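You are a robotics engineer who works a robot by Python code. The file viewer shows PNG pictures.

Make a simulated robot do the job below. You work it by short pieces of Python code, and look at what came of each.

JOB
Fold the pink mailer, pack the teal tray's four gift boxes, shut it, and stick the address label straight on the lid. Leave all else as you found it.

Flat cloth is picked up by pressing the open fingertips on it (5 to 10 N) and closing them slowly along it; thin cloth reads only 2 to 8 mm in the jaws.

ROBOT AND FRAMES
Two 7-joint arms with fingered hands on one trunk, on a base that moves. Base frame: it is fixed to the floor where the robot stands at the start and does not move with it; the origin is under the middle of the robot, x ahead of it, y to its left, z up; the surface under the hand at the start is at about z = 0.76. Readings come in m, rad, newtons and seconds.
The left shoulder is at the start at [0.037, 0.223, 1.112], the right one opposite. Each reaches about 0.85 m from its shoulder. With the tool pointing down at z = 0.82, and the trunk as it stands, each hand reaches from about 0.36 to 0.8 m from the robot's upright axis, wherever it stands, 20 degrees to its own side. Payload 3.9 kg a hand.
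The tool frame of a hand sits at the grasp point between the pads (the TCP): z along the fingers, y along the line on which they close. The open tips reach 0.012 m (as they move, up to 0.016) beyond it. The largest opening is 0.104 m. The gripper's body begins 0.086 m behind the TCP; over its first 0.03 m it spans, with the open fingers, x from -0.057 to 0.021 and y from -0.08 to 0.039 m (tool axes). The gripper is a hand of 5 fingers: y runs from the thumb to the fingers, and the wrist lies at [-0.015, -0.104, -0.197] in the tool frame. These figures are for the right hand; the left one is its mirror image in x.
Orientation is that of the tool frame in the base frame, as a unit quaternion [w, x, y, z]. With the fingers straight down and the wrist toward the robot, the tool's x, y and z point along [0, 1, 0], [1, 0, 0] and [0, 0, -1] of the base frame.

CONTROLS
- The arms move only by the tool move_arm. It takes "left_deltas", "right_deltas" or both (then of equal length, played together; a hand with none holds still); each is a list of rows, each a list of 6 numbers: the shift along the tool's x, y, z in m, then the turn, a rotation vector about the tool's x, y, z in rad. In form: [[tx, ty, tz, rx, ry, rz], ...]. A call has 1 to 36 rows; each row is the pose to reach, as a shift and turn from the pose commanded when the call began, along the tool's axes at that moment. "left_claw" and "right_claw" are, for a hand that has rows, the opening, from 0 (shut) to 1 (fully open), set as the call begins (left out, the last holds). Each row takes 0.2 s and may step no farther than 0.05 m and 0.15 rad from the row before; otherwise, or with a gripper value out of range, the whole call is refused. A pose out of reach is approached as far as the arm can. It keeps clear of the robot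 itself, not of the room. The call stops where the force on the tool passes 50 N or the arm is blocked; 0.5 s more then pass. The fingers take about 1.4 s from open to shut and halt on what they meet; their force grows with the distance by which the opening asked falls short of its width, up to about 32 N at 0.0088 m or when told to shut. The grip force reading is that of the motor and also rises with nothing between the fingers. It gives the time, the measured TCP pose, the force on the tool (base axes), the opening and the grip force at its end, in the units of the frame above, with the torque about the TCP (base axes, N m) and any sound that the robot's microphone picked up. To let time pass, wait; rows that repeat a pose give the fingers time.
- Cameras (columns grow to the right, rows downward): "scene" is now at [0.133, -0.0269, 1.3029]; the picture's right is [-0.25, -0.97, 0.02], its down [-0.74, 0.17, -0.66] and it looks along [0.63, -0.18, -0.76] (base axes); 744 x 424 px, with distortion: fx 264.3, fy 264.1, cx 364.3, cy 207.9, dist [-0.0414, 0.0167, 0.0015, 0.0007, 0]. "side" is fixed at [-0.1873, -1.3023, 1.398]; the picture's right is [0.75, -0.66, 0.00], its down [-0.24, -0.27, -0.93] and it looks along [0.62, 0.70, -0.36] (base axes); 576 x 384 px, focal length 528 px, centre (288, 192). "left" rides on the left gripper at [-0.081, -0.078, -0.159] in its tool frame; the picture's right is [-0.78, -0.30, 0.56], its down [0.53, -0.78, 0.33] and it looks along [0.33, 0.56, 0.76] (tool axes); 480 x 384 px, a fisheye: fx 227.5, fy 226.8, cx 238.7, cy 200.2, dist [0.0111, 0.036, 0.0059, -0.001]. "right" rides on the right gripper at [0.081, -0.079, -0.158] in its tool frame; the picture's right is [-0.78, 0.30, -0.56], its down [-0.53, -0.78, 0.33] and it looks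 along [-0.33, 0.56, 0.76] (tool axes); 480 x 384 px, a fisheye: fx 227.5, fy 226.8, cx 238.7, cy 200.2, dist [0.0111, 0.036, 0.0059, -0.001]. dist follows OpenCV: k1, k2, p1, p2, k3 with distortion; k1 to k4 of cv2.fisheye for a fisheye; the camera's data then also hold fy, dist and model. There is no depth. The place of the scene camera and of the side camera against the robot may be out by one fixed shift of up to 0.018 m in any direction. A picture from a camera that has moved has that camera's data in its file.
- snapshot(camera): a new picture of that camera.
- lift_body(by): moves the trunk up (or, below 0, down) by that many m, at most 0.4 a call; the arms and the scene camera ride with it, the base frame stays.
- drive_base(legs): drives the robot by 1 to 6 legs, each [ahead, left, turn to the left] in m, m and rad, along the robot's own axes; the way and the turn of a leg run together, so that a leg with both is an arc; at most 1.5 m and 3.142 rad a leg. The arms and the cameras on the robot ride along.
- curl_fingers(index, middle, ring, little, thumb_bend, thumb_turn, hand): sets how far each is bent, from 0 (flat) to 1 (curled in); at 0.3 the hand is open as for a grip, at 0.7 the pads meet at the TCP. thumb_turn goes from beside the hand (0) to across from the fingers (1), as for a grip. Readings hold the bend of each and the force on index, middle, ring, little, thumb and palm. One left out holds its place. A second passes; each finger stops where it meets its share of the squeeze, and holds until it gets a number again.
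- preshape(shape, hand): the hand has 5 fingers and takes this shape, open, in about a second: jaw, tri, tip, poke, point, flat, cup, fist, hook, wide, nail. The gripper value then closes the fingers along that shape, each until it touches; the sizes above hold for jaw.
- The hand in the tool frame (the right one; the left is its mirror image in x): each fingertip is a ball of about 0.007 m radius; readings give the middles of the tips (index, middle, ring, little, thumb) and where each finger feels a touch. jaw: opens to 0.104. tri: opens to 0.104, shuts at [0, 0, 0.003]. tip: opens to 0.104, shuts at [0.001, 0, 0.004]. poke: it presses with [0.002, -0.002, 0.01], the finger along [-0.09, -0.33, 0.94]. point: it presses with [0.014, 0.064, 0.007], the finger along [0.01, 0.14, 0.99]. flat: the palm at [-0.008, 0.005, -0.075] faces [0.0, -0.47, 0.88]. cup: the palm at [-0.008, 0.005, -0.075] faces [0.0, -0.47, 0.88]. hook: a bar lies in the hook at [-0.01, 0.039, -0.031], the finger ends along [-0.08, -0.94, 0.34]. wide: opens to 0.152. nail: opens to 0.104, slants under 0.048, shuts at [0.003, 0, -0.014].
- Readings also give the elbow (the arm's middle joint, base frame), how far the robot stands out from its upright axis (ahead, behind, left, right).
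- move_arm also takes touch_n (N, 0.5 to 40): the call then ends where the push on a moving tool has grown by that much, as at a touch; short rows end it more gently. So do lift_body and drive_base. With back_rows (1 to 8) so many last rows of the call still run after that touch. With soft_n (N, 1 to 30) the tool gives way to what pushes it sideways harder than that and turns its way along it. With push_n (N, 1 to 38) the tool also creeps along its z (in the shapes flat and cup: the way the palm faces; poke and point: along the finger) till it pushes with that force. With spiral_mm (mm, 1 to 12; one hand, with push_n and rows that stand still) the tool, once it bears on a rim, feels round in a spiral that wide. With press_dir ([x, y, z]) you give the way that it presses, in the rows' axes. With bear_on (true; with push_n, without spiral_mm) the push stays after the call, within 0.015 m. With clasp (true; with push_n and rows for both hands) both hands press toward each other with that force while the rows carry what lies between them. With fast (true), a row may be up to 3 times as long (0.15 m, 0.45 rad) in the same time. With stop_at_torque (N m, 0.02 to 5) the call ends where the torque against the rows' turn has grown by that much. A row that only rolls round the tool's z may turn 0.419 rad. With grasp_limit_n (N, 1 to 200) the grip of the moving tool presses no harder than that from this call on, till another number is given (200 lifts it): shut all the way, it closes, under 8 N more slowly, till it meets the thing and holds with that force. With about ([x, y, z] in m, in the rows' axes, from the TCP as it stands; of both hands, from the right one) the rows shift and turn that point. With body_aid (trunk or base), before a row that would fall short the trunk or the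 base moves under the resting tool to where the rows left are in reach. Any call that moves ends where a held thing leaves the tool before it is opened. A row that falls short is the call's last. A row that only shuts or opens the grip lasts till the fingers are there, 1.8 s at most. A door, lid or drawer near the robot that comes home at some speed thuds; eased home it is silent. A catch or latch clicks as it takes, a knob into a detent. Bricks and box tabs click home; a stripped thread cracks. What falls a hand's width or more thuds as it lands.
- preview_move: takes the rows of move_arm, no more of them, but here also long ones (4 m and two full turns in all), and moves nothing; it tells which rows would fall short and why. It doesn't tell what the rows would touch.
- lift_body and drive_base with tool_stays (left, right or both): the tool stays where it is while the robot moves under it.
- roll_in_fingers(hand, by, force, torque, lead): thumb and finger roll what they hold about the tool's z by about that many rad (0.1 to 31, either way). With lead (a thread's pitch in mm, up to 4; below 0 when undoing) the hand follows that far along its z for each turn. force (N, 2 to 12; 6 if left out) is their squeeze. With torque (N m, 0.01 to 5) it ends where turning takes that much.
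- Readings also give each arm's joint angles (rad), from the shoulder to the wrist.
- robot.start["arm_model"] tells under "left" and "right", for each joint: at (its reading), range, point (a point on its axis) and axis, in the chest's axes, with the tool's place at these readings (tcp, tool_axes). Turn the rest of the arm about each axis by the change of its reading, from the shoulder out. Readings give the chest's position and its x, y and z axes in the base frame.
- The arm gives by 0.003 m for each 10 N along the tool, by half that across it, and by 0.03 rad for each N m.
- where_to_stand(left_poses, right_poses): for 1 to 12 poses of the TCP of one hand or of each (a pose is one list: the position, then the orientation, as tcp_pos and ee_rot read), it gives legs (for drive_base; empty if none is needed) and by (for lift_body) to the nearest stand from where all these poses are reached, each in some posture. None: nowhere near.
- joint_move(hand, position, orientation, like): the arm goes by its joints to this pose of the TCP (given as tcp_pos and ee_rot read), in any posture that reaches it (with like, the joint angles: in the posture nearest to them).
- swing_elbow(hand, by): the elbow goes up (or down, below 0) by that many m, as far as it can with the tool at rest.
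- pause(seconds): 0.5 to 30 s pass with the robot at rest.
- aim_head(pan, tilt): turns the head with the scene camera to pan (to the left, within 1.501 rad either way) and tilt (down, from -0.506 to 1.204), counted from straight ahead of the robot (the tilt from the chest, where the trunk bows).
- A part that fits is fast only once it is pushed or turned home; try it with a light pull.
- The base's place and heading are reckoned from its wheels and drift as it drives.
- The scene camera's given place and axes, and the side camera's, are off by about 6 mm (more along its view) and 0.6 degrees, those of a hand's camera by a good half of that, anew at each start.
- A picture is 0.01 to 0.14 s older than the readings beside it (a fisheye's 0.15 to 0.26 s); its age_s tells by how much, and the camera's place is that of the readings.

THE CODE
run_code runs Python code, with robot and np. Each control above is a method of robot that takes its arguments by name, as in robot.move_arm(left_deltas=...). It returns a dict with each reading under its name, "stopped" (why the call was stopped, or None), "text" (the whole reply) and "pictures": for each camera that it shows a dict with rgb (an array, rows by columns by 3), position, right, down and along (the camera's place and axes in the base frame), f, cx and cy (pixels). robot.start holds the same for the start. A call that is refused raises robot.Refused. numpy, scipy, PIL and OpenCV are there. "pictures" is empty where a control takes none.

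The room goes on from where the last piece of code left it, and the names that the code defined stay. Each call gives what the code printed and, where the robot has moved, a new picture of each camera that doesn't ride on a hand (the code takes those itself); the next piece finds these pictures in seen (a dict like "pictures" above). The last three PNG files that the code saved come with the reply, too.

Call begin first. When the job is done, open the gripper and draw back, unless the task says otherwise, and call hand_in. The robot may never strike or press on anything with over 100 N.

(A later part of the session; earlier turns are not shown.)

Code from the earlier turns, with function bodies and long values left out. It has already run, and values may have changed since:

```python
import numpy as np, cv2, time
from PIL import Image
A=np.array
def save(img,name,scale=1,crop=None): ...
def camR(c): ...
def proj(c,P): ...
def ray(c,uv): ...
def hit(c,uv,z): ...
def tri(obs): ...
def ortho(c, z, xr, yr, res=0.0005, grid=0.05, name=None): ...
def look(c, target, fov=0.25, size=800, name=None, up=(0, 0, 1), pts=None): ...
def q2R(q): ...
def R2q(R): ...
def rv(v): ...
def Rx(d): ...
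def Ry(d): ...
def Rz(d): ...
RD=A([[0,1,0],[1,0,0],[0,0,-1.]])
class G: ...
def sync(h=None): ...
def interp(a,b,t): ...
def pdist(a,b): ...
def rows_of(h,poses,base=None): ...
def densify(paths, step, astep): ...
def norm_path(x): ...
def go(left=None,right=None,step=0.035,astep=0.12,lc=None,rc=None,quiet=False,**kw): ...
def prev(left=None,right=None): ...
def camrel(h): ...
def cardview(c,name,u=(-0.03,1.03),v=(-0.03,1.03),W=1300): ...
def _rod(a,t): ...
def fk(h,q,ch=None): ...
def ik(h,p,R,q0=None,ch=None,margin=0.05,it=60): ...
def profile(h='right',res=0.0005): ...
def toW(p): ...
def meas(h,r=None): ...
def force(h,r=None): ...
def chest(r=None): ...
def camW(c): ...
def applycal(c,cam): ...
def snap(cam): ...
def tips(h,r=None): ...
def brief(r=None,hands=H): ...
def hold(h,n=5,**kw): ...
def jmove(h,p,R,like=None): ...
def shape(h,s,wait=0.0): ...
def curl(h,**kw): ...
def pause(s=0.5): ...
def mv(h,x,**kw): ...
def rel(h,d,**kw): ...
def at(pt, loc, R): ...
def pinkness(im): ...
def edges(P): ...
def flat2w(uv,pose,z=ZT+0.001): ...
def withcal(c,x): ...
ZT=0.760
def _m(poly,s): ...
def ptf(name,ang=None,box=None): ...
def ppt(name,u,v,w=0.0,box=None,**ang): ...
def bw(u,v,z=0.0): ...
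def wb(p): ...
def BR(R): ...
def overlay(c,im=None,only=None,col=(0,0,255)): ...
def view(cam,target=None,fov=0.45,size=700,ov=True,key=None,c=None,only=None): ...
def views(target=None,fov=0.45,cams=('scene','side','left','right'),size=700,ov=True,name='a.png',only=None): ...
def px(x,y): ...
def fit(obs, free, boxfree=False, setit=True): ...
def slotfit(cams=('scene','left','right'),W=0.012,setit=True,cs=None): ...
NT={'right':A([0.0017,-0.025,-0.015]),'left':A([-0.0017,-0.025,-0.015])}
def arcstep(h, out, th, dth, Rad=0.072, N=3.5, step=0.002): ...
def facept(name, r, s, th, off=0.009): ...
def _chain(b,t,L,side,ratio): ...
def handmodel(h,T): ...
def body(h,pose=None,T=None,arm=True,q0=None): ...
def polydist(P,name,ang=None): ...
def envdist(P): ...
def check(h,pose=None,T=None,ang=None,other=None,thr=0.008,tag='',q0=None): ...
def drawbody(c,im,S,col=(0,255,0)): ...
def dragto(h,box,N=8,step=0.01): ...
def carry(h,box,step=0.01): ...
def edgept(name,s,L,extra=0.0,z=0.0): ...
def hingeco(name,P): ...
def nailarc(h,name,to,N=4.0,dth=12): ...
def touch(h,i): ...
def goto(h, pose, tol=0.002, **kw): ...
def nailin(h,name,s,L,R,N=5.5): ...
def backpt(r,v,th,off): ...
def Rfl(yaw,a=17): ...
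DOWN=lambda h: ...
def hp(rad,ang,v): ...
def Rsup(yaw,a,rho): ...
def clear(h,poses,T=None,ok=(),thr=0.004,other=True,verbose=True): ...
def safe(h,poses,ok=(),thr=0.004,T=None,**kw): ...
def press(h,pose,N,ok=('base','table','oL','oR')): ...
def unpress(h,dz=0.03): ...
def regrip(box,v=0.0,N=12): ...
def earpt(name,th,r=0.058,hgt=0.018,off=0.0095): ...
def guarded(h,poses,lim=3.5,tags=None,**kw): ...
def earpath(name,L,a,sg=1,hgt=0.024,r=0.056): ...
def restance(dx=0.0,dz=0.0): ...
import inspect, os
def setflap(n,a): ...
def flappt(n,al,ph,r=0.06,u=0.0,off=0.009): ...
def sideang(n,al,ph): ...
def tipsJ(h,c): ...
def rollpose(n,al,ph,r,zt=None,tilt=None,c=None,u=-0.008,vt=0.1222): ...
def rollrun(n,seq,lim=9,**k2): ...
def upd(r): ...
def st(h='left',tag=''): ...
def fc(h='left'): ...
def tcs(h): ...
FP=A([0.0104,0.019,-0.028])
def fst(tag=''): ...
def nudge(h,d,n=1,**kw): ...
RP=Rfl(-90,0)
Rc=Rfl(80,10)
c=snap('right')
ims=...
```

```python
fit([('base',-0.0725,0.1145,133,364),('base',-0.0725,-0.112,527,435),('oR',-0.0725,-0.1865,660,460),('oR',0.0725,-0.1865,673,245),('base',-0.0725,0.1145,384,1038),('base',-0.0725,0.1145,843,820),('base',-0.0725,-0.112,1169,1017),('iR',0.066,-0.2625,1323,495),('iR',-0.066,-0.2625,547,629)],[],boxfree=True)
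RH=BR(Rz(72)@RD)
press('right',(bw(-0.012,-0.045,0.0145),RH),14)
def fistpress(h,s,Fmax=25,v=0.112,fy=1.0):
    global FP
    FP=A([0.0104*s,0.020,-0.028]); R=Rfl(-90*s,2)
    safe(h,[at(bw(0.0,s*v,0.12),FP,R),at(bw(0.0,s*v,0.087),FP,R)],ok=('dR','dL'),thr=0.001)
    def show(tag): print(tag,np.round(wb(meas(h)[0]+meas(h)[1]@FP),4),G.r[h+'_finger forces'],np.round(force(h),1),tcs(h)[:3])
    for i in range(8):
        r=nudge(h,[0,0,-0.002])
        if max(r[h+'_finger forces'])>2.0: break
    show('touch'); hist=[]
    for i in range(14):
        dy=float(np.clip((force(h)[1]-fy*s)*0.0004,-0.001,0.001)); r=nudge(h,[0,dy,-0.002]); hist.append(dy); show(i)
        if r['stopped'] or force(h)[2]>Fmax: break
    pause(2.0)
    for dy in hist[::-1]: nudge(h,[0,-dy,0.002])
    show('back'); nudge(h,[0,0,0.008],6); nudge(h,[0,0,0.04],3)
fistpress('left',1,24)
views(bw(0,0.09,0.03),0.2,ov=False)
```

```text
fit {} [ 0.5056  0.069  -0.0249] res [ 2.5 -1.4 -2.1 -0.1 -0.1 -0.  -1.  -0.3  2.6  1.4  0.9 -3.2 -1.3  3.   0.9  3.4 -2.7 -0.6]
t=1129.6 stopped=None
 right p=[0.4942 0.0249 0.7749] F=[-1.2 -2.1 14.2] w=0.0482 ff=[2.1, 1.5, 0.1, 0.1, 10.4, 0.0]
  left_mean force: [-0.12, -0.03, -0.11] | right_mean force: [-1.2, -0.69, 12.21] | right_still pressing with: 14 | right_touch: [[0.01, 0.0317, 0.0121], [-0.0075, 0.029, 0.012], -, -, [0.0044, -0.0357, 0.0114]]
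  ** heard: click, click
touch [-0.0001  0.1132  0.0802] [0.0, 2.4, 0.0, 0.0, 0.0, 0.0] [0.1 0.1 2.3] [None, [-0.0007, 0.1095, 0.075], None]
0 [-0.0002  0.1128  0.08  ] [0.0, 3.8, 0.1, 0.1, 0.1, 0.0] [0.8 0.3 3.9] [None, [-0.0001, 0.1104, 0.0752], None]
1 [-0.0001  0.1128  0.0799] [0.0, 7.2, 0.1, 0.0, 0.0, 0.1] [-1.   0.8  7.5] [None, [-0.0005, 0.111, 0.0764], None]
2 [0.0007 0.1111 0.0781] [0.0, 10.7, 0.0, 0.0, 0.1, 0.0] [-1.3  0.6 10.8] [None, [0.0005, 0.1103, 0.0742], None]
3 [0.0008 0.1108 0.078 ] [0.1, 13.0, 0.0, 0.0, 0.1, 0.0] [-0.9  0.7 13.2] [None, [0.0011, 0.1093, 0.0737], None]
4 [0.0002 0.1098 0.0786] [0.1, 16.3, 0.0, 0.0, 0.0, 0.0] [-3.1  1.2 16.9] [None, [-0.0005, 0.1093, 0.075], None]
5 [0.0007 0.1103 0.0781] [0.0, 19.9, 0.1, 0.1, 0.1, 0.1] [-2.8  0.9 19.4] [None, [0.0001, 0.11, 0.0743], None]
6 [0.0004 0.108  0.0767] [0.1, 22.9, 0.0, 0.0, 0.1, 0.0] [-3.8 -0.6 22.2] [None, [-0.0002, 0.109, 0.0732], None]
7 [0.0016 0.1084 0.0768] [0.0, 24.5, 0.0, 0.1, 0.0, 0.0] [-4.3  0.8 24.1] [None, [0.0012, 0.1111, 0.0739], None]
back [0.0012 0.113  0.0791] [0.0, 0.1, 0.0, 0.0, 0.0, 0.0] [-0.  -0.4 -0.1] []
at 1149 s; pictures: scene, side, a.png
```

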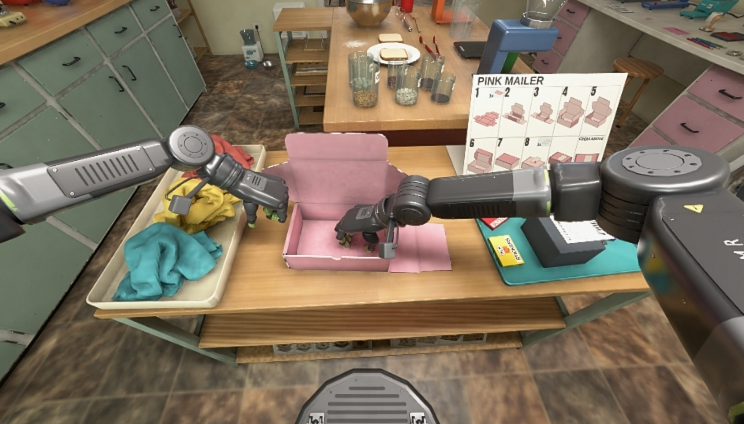

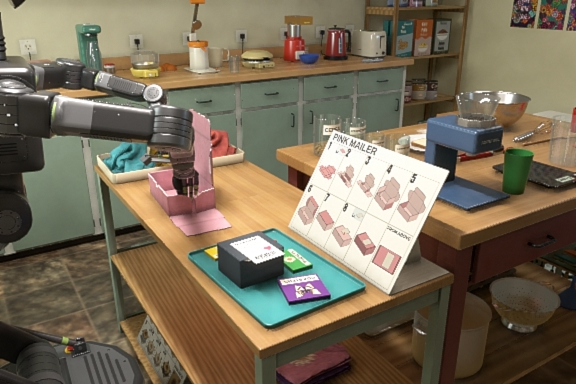

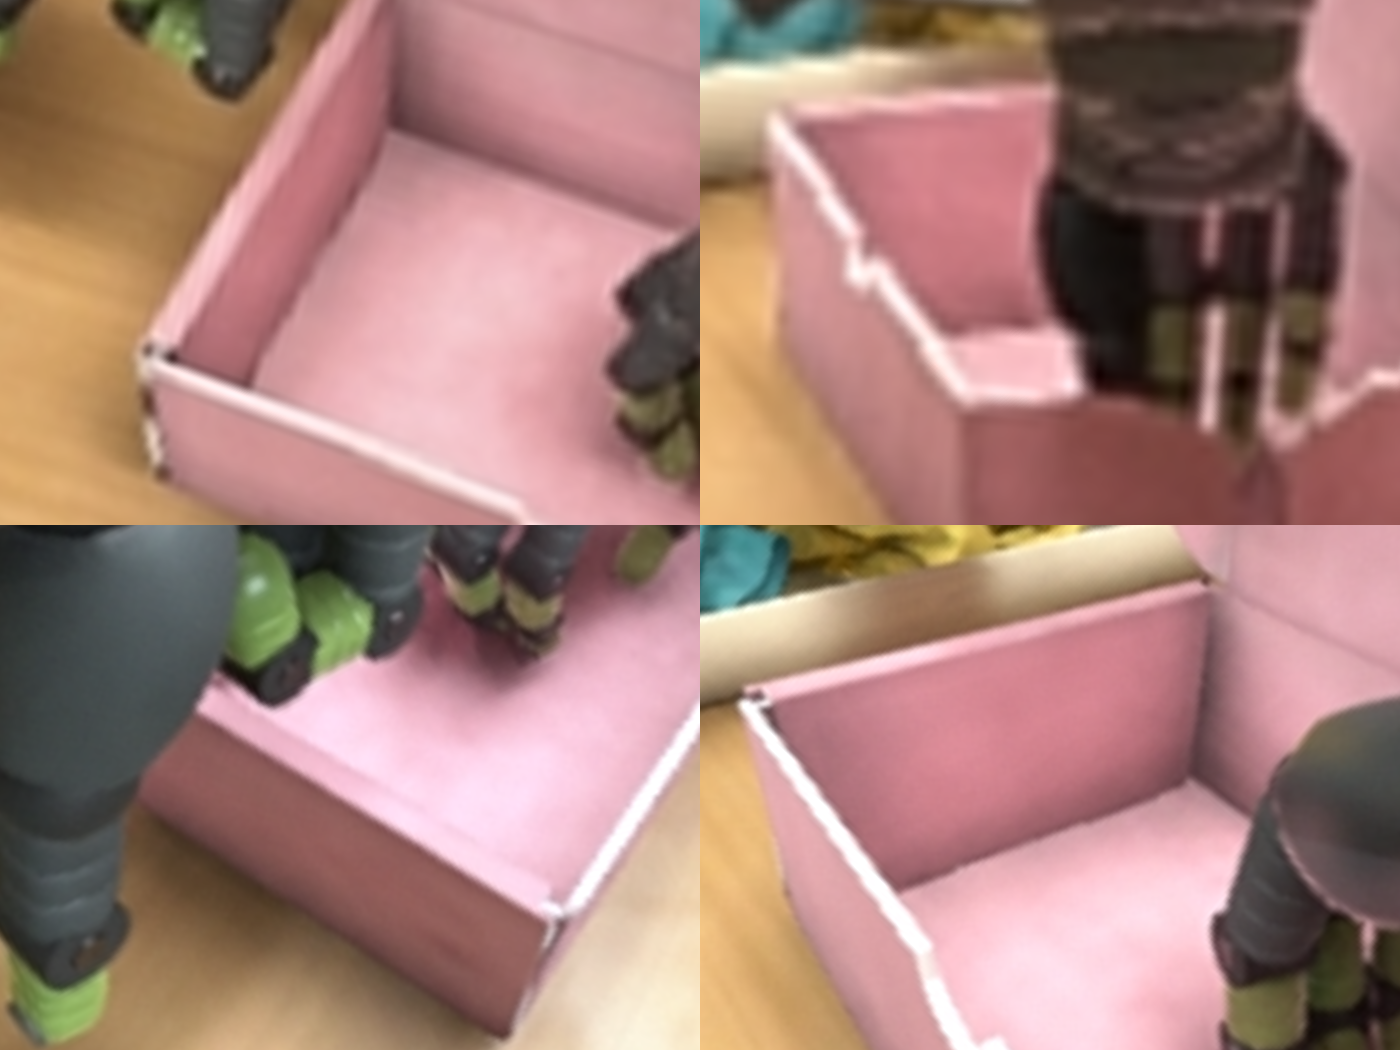

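```python
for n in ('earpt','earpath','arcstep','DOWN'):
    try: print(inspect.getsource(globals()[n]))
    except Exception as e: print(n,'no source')
safe('left',(bw(-0.03,0.12,0.16),Rfl(-72,0)))
shape('left','jaw',1.0); hold('left',4,left_claw=0.45)
unpress('right',0.03)
safe('right',[(bw(-0.02,-0.05,0.12),RH),(bw(-0.06,-0.17,0.17),BR(Rz(40)@RD))],ok=('dR',))
RHL=BR(Rz(-72)@RD)
press('left',(bw(-0.012,0.045,0.0145),RHL),20)
views(bw(0.03,-0.1,0.1),0.36)
```

```text
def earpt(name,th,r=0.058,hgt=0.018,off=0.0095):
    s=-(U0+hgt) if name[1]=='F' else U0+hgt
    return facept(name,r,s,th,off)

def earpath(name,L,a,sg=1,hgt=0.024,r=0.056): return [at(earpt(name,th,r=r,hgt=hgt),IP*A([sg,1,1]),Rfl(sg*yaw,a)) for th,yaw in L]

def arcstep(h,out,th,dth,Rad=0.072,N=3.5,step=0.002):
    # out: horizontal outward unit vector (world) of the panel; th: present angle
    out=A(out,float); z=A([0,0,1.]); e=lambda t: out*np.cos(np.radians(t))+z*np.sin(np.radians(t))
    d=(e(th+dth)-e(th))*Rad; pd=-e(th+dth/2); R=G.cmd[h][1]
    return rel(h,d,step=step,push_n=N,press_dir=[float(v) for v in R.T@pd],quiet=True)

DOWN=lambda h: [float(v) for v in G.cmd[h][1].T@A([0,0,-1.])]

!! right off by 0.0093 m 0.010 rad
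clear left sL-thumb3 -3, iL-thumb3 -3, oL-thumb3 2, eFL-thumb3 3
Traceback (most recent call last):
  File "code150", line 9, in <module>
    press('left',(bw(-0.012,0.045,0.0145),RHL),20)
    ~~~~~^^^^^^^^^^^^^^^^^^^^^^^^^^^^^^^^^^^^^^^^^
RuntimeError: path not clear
at 1158 s; pictures: scene, side
```

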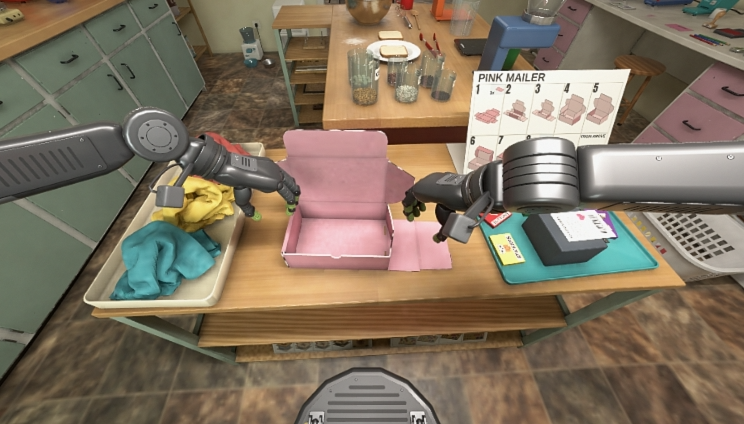

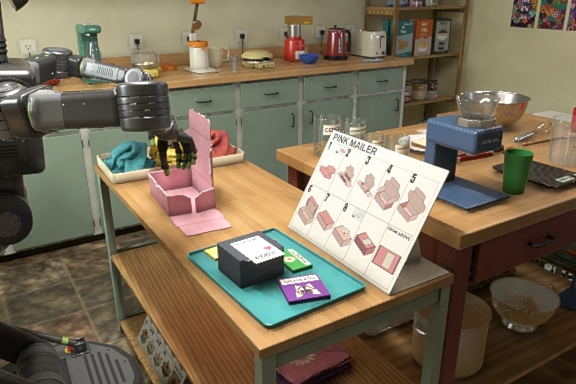

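```python
safe('left',(bw(-0.012,0.045,0.125),RHL))
press('left',(bw(-0.012,0.045,0.0145),RHL),20)
safe('right',(bw(-0.06,-0.2,0.2),BR(Rz(30)@RD)))
views(bw(0.03,-0.1,0.1),0.36)
```

```text
t=1164.2 stopped=None
 left p=[0.4962 0.1131 0.7756] F=[-1.7  2.7 17.9] w=0.0475 ff=[3.6, 4.2, 0.0, 0.1, 10.4, 0.1]
  left_mean force: [-1.82, 2.44, 17.04] | left_still pressing with: 20 | left_touch: [[-0.0086, 0.0349, 0.012], [0.008, 0.0285, 0.012], -, -, [-0.004, -0.0353, 0.0121]] | right_mean force: [-0.1, 0.13, 0.05]
at 1166 s; pictures: scene, side, a.png
```

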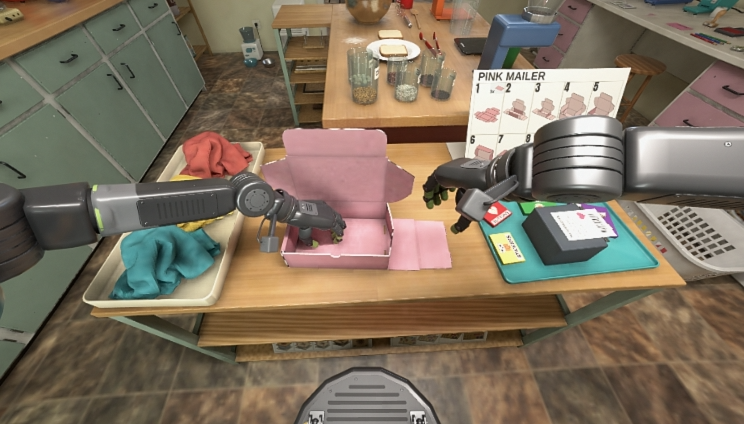

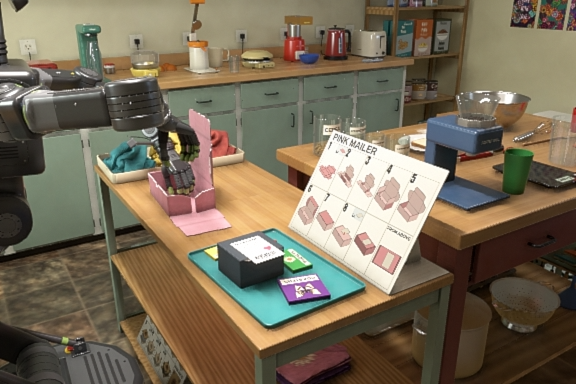

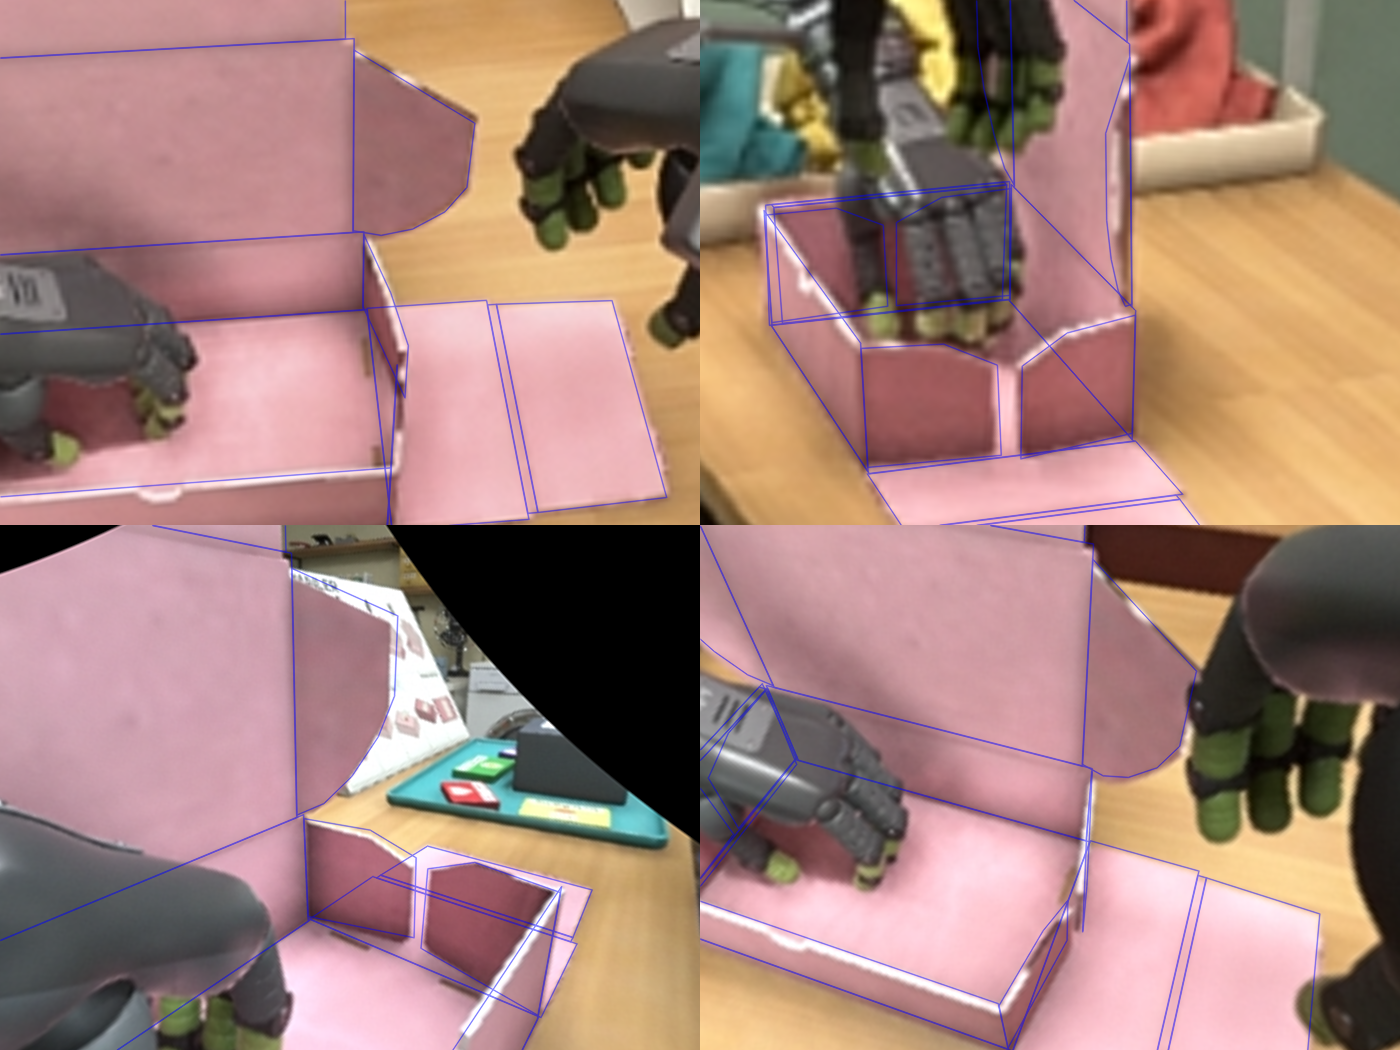

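```python
G.ang.update(dR=24,eBR=78)
def dustpose(n,d,r=0.031,L=0.243,off=9):
    s=1 if n=='L' else -1
    return (ppt('d'+n,L,s*(0.105+r),0,**{'d'+n:d}),BR(Rz(s*d-s*off)@RD))
hold('right',3,right_claw=0.3)
P=dustpose('R',24)
safe('right',[(P[0]+A([-0.06,-0.05,0.07]),P[1]),(P[0]+A([0,0,0.06]),P[1])])
for d in (24,0,-22): check('right',dustpose('R',d),ang={'dR':d},tag=str(d))
ok=guarded('right',[(P[0]+A([0,0,z]),P[1]) for z in (0.03,0.012,0)],lim=1.0,step=0.008)
if ok:
    hold('right',7,right_claw=0.0,grasp_limit_n=16); st('right')
    for d in (12,0,-12,-22):
        mv('right',dustpose('R',d),quiet=True,step=0.004,astep=0.06); st('right',d)
    G.ang['dR']=-22
views(bw(0.05,-0.1,0.13),0.3)
```

```text
24 right ik 0mm 0.00 [ 1.8  0.4 -1.8  1.8  1.  -1.5  1.7] 
0 right ik 0mm 0.00 [ 1.7  0.6 -1.7  1.8  1.  -1.2  1.3] 
-22 right ik 0mm 0.00 [ 1.6  0.6 -1.6  1.7  1.1 -1.   0.7] 
0 [0.0, 0.1, 0.0, 0.0, 0.1, 0.0] [ 0.   0.  -0.2] []
1 [0.0, 0.0, 0.1, 0.0, 0.0, 0.0] [-0.1 -0.  -0.7] []
2 [0.0, 0.1, 0.0, 0.0, 0.0, 0.0] [-0.7 -0.1  0.2] []
 w 0.0000 [8.2, 4.5, 1.1, 0.0, 13.6, 0.0] [ 0.8 -0.   0.7] tcp [ 0.0581 -0.1318  0.1711] [0.0036, -0.0005, -0.0041, None, -0.0017] None
12 w 0.0000 [9.3, 3.9, 0.5, 0.0, 13.6, 0.0] [ 0.8  0.2 -0.1] tcp [ 0.0656 -0.134   0.1716] [0.0035, -0.0007, -0.0059, None, -0.0003] None
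0 w 0.0000 [9.7, 4.2, 0.2, 0.0, 13.9, 0.1] [-0.5 -2.3 -0.4] tcp [ 0.0709 -0.1349  0.1706] [0.0044, -0.0013, None, None, -0.0009] None
-12 w 0.0000 [9.5, 4.2, 0.2, 0.0, 13.8, 0.0] [ 0.4 -3.1 -0.2] tcp [ 0.0776 -0.136   0.1704] [0.0044, -0.002, None, None, -0.0007] None
-22 w 0.0000 [9.3, 4.1, 0.5, 0.1, 14.5, 0.0] [ 0.1 -3.2 -0.5] tcp [ 0.0834 -0.1335  0.1719] [0.0044, -0.0009, -0.0049, None, -0.0009] None
at 1181 s; pictures: scene, side, a.png
```

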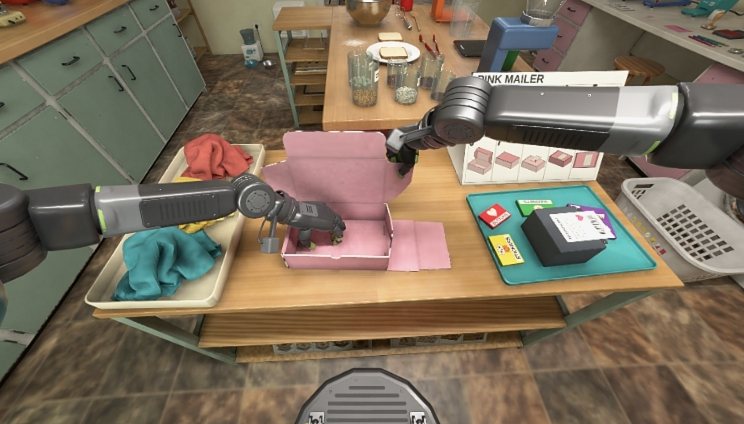

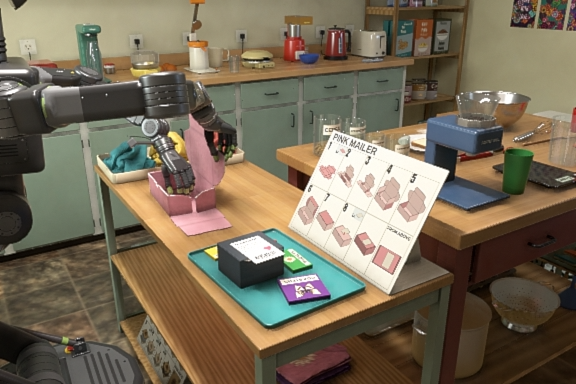

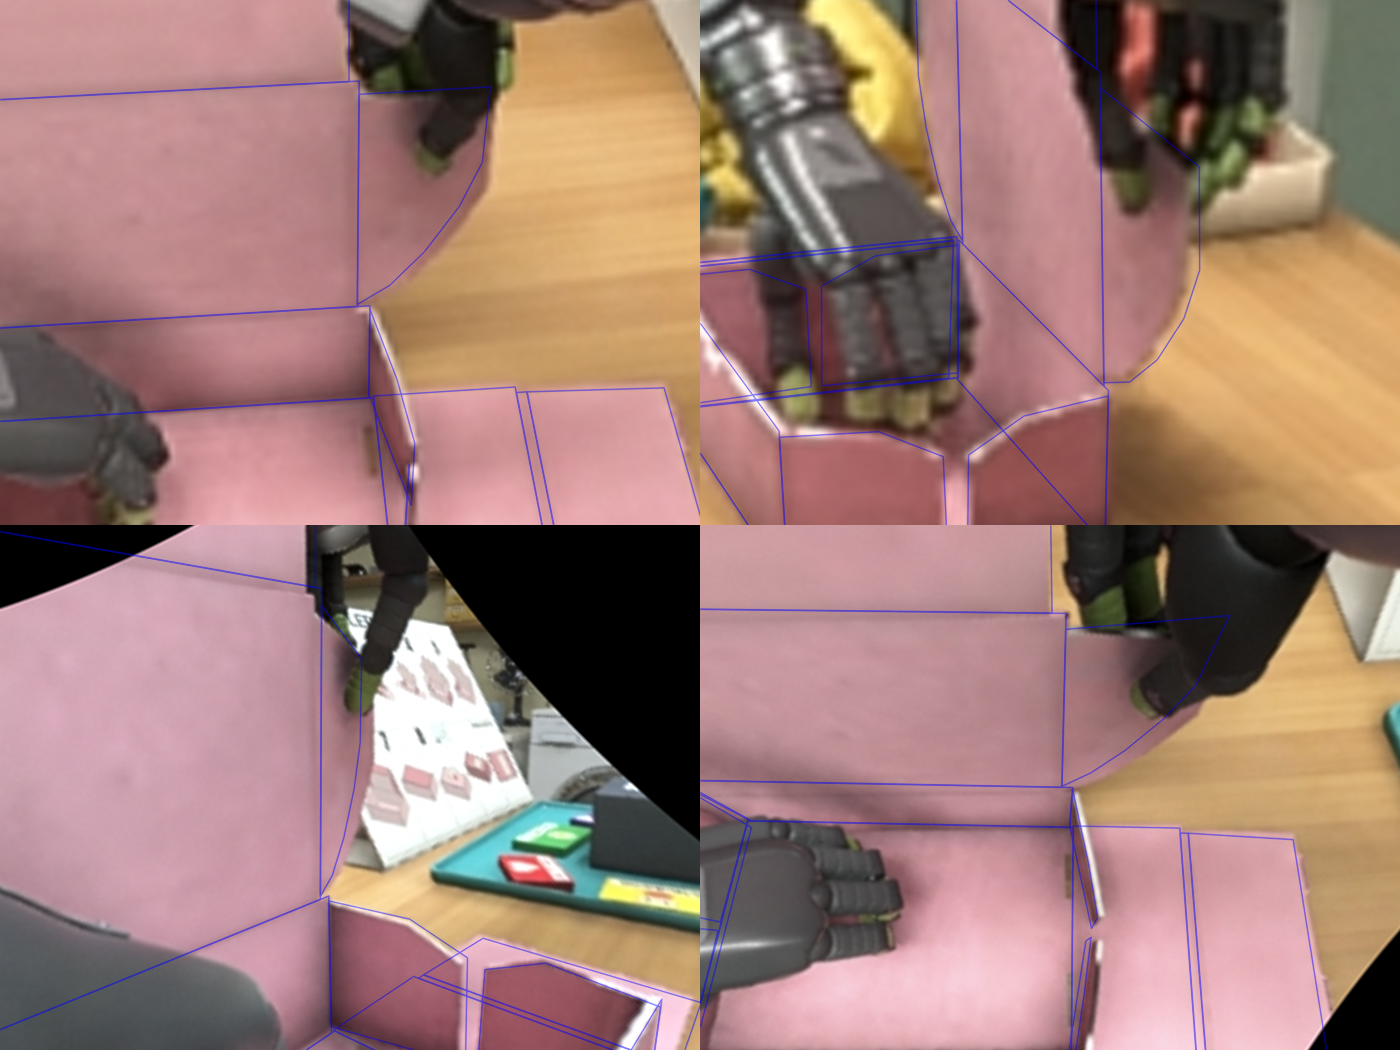

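```python
for d in (-30,-37):
    P=dustpose('R',d); mv('right',(P[0]+A([0,-0.002,0]),P[1]),quiet=True,step=0.004,astep=0.06); st('right',d)
pause(1.0)
P=dustpose('R',-15); mv('right',P,quiet=True,step=0.004,astep=0.08); st('right')
hold('right',4,right_claw=0.3); nudge('right',[0,0,0.06],5)
G.ang['dR']=-6
views(bw(0.05,-0.1,0.13),0.3)
```

```text
-30 w 0.0000 [9.6, 3.8, 0.2, 0.1, 14.2, 0.1] [-0.4 -1.  -2.8] tcp [ 0.0859 -0.1325  0.1703] [0.0042, -0.0006, None, None, -0.0011] None
-37 w 0.0000 [9.9, 3.6, 0.2, 0.0, 14.6, 0.0] [ 0.8 -1.6 -0.7] tcp [ 0.0888 -0.1298  0.1709] [0.0034, -0.0012, None, None, -0.0018] None
 w 0.0000 [9.4, 3.5, 1.2, 0.0, 14.1, 0.0] [ 0.3 -0.8 -0.8] tcp [ 0.0788 -0.1336  0.1713] [0.0024, -0.0014, -0.0046, None, -0.0019] None
at 1191 s; pictures: scene, side, a.png
```

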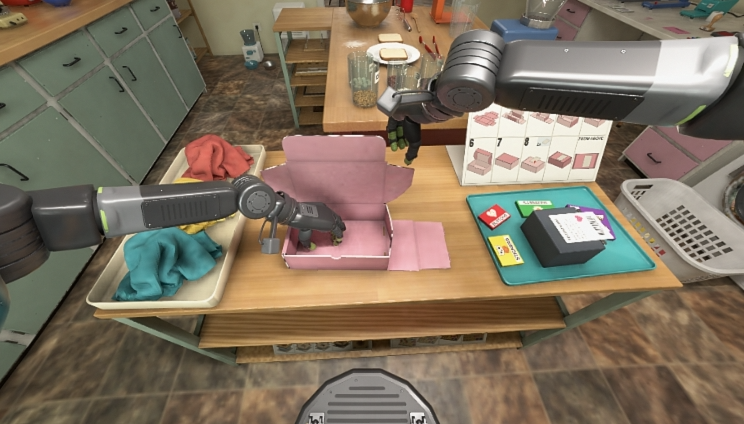

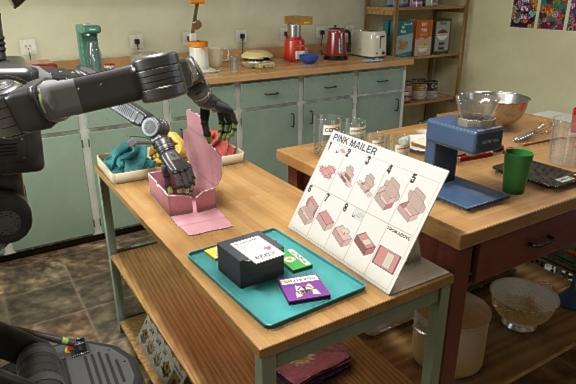

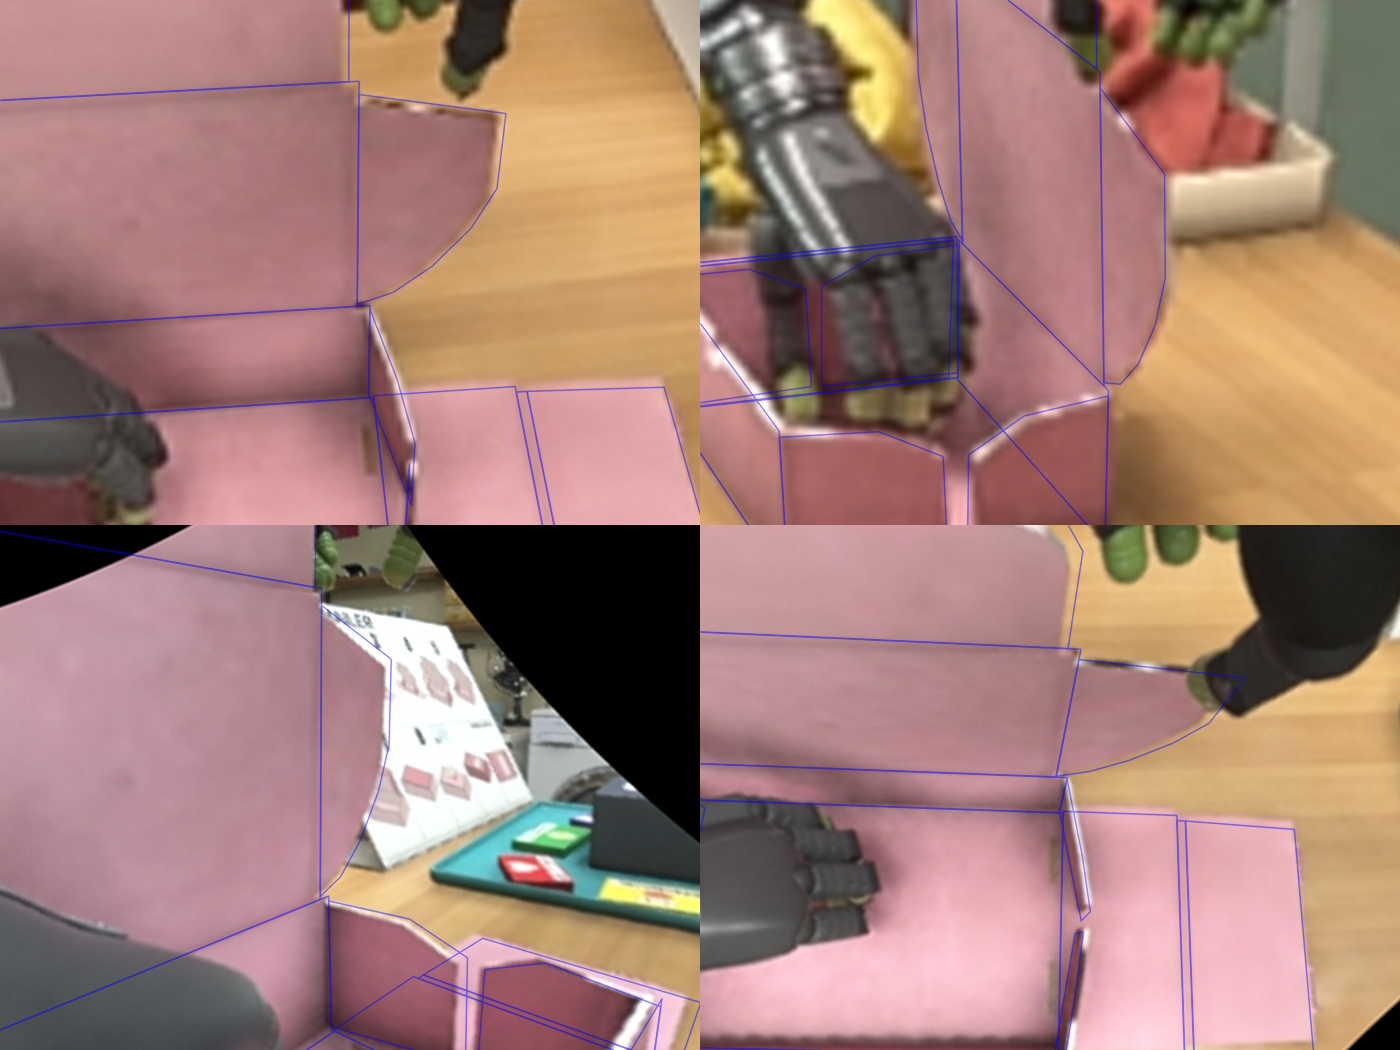

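```python
G.ang.update(dR=-9,lid=3.5); G.box=A([0.5065,0.0695,-0.018])
safe('right',[(bw(0.0,-0.2,0.24),BR(Rz(45)@RD)),(bw(-0.02,-0.20,0.12),Rfl(88,15))])
hold('right',3,right_claw=0.6)
RE=Rfl(90,15)
for v in (-0.19,-0.16,-0.14,-0.13,-0.12,-0.11):
    S,N,_=body('right',(bw(-0.016,v,0.035),RE),arm=False); out=[]
    for e in ('eFR','eBR'):
        for th in range(70,160):
            d=polydist(S[:,:3],e,{e:th})-S[:,3]
            if d.min()>0 and th>=70 and all((polydist(S[:,:3],e,{e:t2})-S[:,3]).min()>0 for t2 in range(th,160,3)): out.append((e,th,N[d.argmin()])); break
    print(v,out,'low',round((S[:,2]-S[:,3]).min()-ZT,4))
ob=body('left'); check('right',(bw(-0.016,-0.12,0.035),RE),other=ob)
```

```text
-0.19 [('eFR', 70, np.str_('middle2')), ('eBR', 70, np.str_('ring2'))] low 0.0134
-0.16 [('eFR', 96, np.str_('middle2')), ('eBR', 95, np.str_('ring2'))] low 0.0134
-0.14 [('eFR', 112, np.str_('middle2')), ('eBR', 113, np.str_('ring2'))] low 0.0134
-0.13 [('eFR', 121, np.str_('index2')), ('eBR', 122, np.str_('little3'))] low 0.0134
-0.12 [('eFR', 130, np.str_('index2')), ('eBR', 131, np.str_('little3'))] low 0.0134
-0.11 [('eFR', 136, np.str_('index2')), ('eBR', 138, np.str_('little3'))] low 0.0134
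 right ik 0mm 0.00 [ 1.1  0.7 -1.4  1.6  1.9 -0.8 -1.1]  other[ring2-middle1 52]
at 1195 s; pictures: scene, side
```

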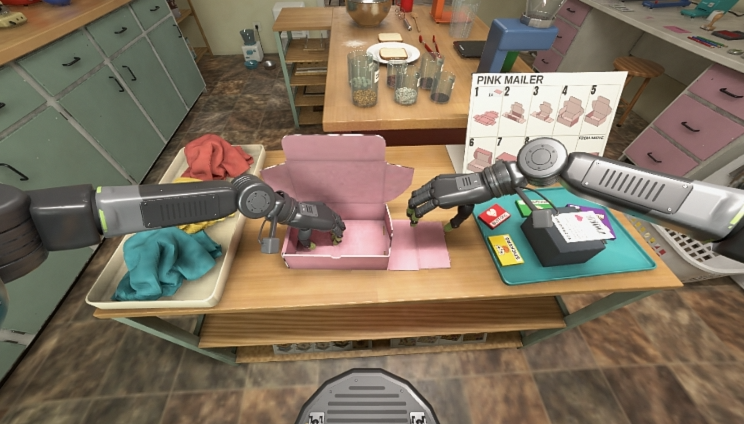

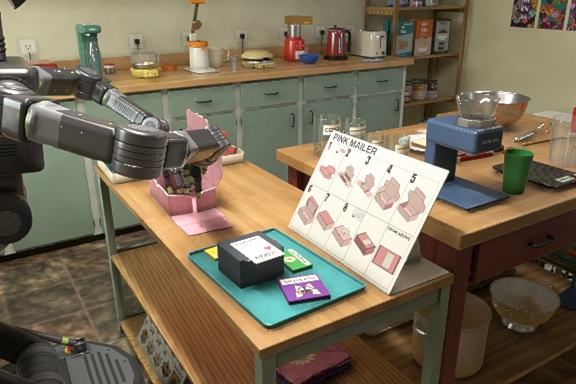

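```python
safe('right',[(bw(-0.016,-0.195,0.035),RE)])
vs=(-0.175,-0.16,-0.15,-0.14,-0.132,-0.126)
ok=guarded('right',[(bw(-0.016,v,0.035),RE) for v in vs],lim=3.0,tags=vs)
G.ang.update(eFR=125,eBR=125)
views(bw(0.0,-0.09,0.04),0.25,name='b.png')
guarded('right',[(bw(-0.016,-0.195,0.035),RE),(bw(-0.016,-0.21,0.1),RE)],lim=3.0,step=0.01)
G.ang.update(eFR=88,eBR=88)
views(bw(0.0,-0.09,0.04),0.25)
```

```text
-0.175 [0.1, 0.0, 0.0, 0.1, 0.0, 0.0] [ 0.9  0.2 -1. ] []
-0.16 [0.0, 0.4, 0.4, 0.0, 0.0, 0.1] [-0.9 -1.   1. ] [[-0.0301, 0.0541, -0.01]]
-0.15 [0.1, 0.5, 0.3, 0.0, 0.0, 0.1] [-0.6 -1.4  0.6] [[-0.0085, 0.058, -0.0064], [-0.0324, 0.0524, -0.0093]]
-0.14 [0.5, 0.1, 0.4, 0.1, 0.1, 0.0] [ 0.2 -1.3  0.4] [[0.0109, 0.0494, -0.01], [-0.0328, 0.0535, -0.0095]]
-0.132 [0.8, 0.0, 0.0, 0.7, 0.0, 0.1] [ 0.6 -1.6  1. ] [[0.0114, 0.0495, -0.0099], [-0.0463, 0.0448, -0.0068]]
-0.126 [0.9, 0.0, 0.1, 0.9, 0.0, 0.1] [ 0.7 -2.  -0.2] [[0.0122, 0.0507, -0.0096], [-0.0462, 0.0455, -0.0069]]
0 [0.0, 0.0, 0.0, 0.0, 0.0, 0.1] [ 0.5  0.9 -0.3] []
1 [0.0, 0.0, 0.0, 0.1, 0.0, 0.0] [-1.5 -0.  -0.8] []
at 1206 s; pictures: scene, side, b.png, a.png
```

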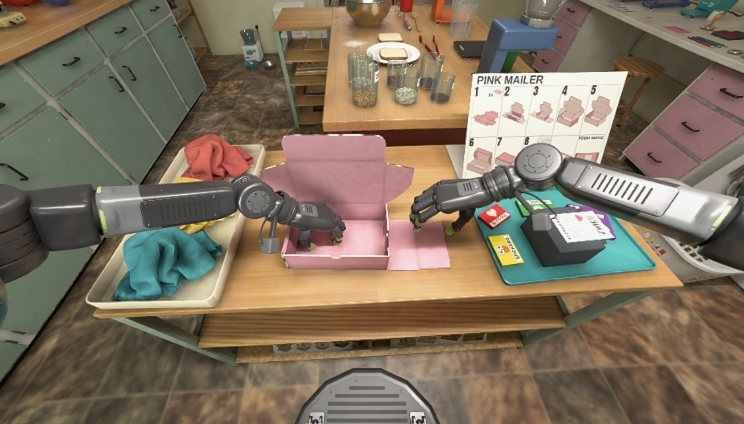

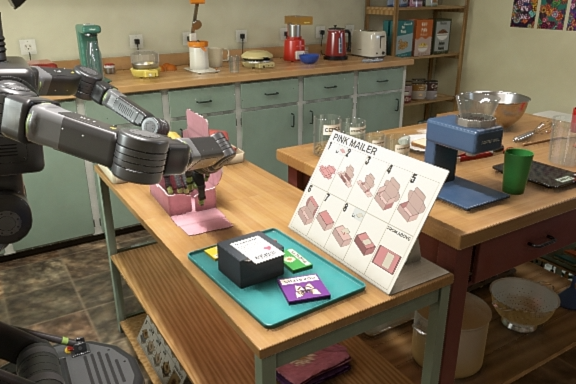

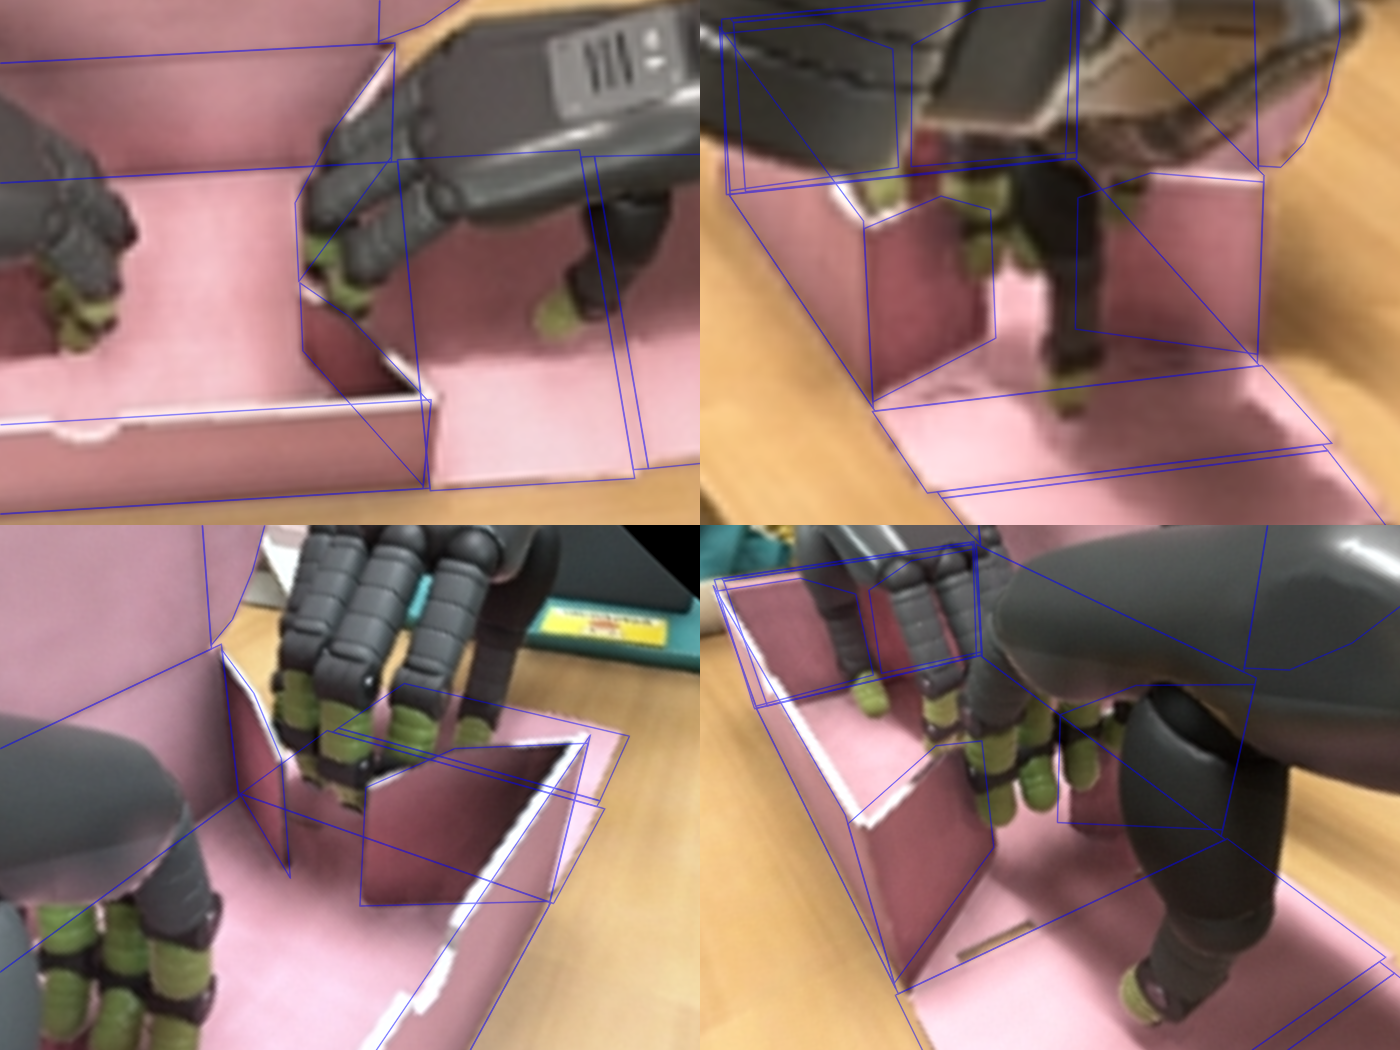

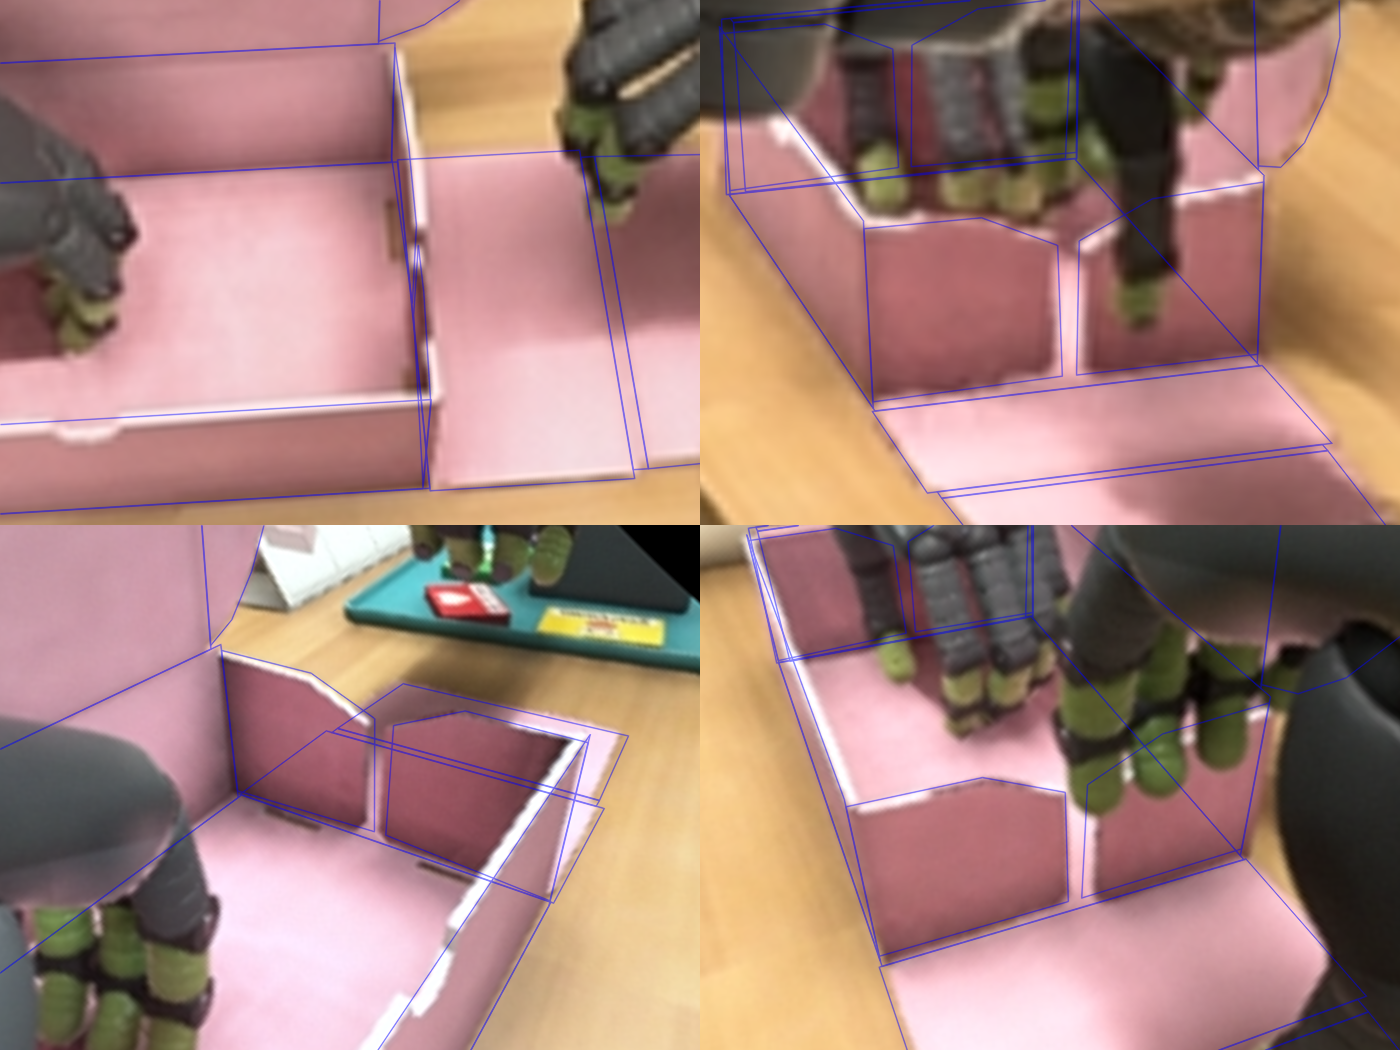

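```python
G.ang.update(eFR=87,eBR=87)
RN=BR(Rz(88)@RD)
safe('right',(bw(-0.007,-0.26,0.10),RN))
shape('right','nail',0.6); hold('right',4,right_claw=0.33); curl('right',index=1.0); pause(1.0); curl('right',index=1.0); pause(0.5)
print(G.r['right_bend'],G.r['right_fingertips'],NT['right'])
check('right',at(edgept('iR',-0.004,0.0705,0.013,0.012),NT['right'],RN))
assert G.r['right_bend'][0]>0.92
ok=nailin('right','iR',-0.004,0.0705,RN,N=8); print(ok); st('left')
views(bw(0.0,-0.22,0.02),0.25)
```

```text
[1.0, 0.93, 0.95, 0.96, 0.49, 1.0] [[0.0055, -0.0056, -0.0584], [-0.0091, -0.0041, -0.0473], [-0.0247, -0.0063, -0.0545], [-0.0354, -0.008, -0.0616], [0.0008, -0.0246, -0.015]] [ 0.0017 -0.025  -0.015 ]
 right ik 0mm 0.00 [ 1.1  0.8 -1.4  1.5  1.8 -0.9 -1.1]  table[thumb3 4] iR[thumb3 8]
[-0.0047 -0.271   0.0057] [ 0.1 -2.1  3.2] 3.7 [0.0019, -0.0255, -0.0075]
[-0.0041 -0.2682  0.007 ] [-0.1 -1.3  2.9] 2.2 [0.0015, -0.0244, -0.0081]
[-0.0029 -0.2695  0.0076] [ 0.  -3.8  4.8] 7.0 [0.0021, -0.024, -0.0093]
[-0.0032 -0.2682  0.0084] [ 0.1 -6.5  4.4] 10.1 [0.0004, -0.0221, -0.0086]
True
 w 0.0442 [10.8, 1.4, 0.0, 0.1, 7.7, 0.1] [ 1.1 -0.4 19.5] tcp [-0.0075  0.0402  0.0149] [0.0313, 0.0279, None, None, -0.0313] None
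at 1223 s; pictures: scene, side, a.png
```

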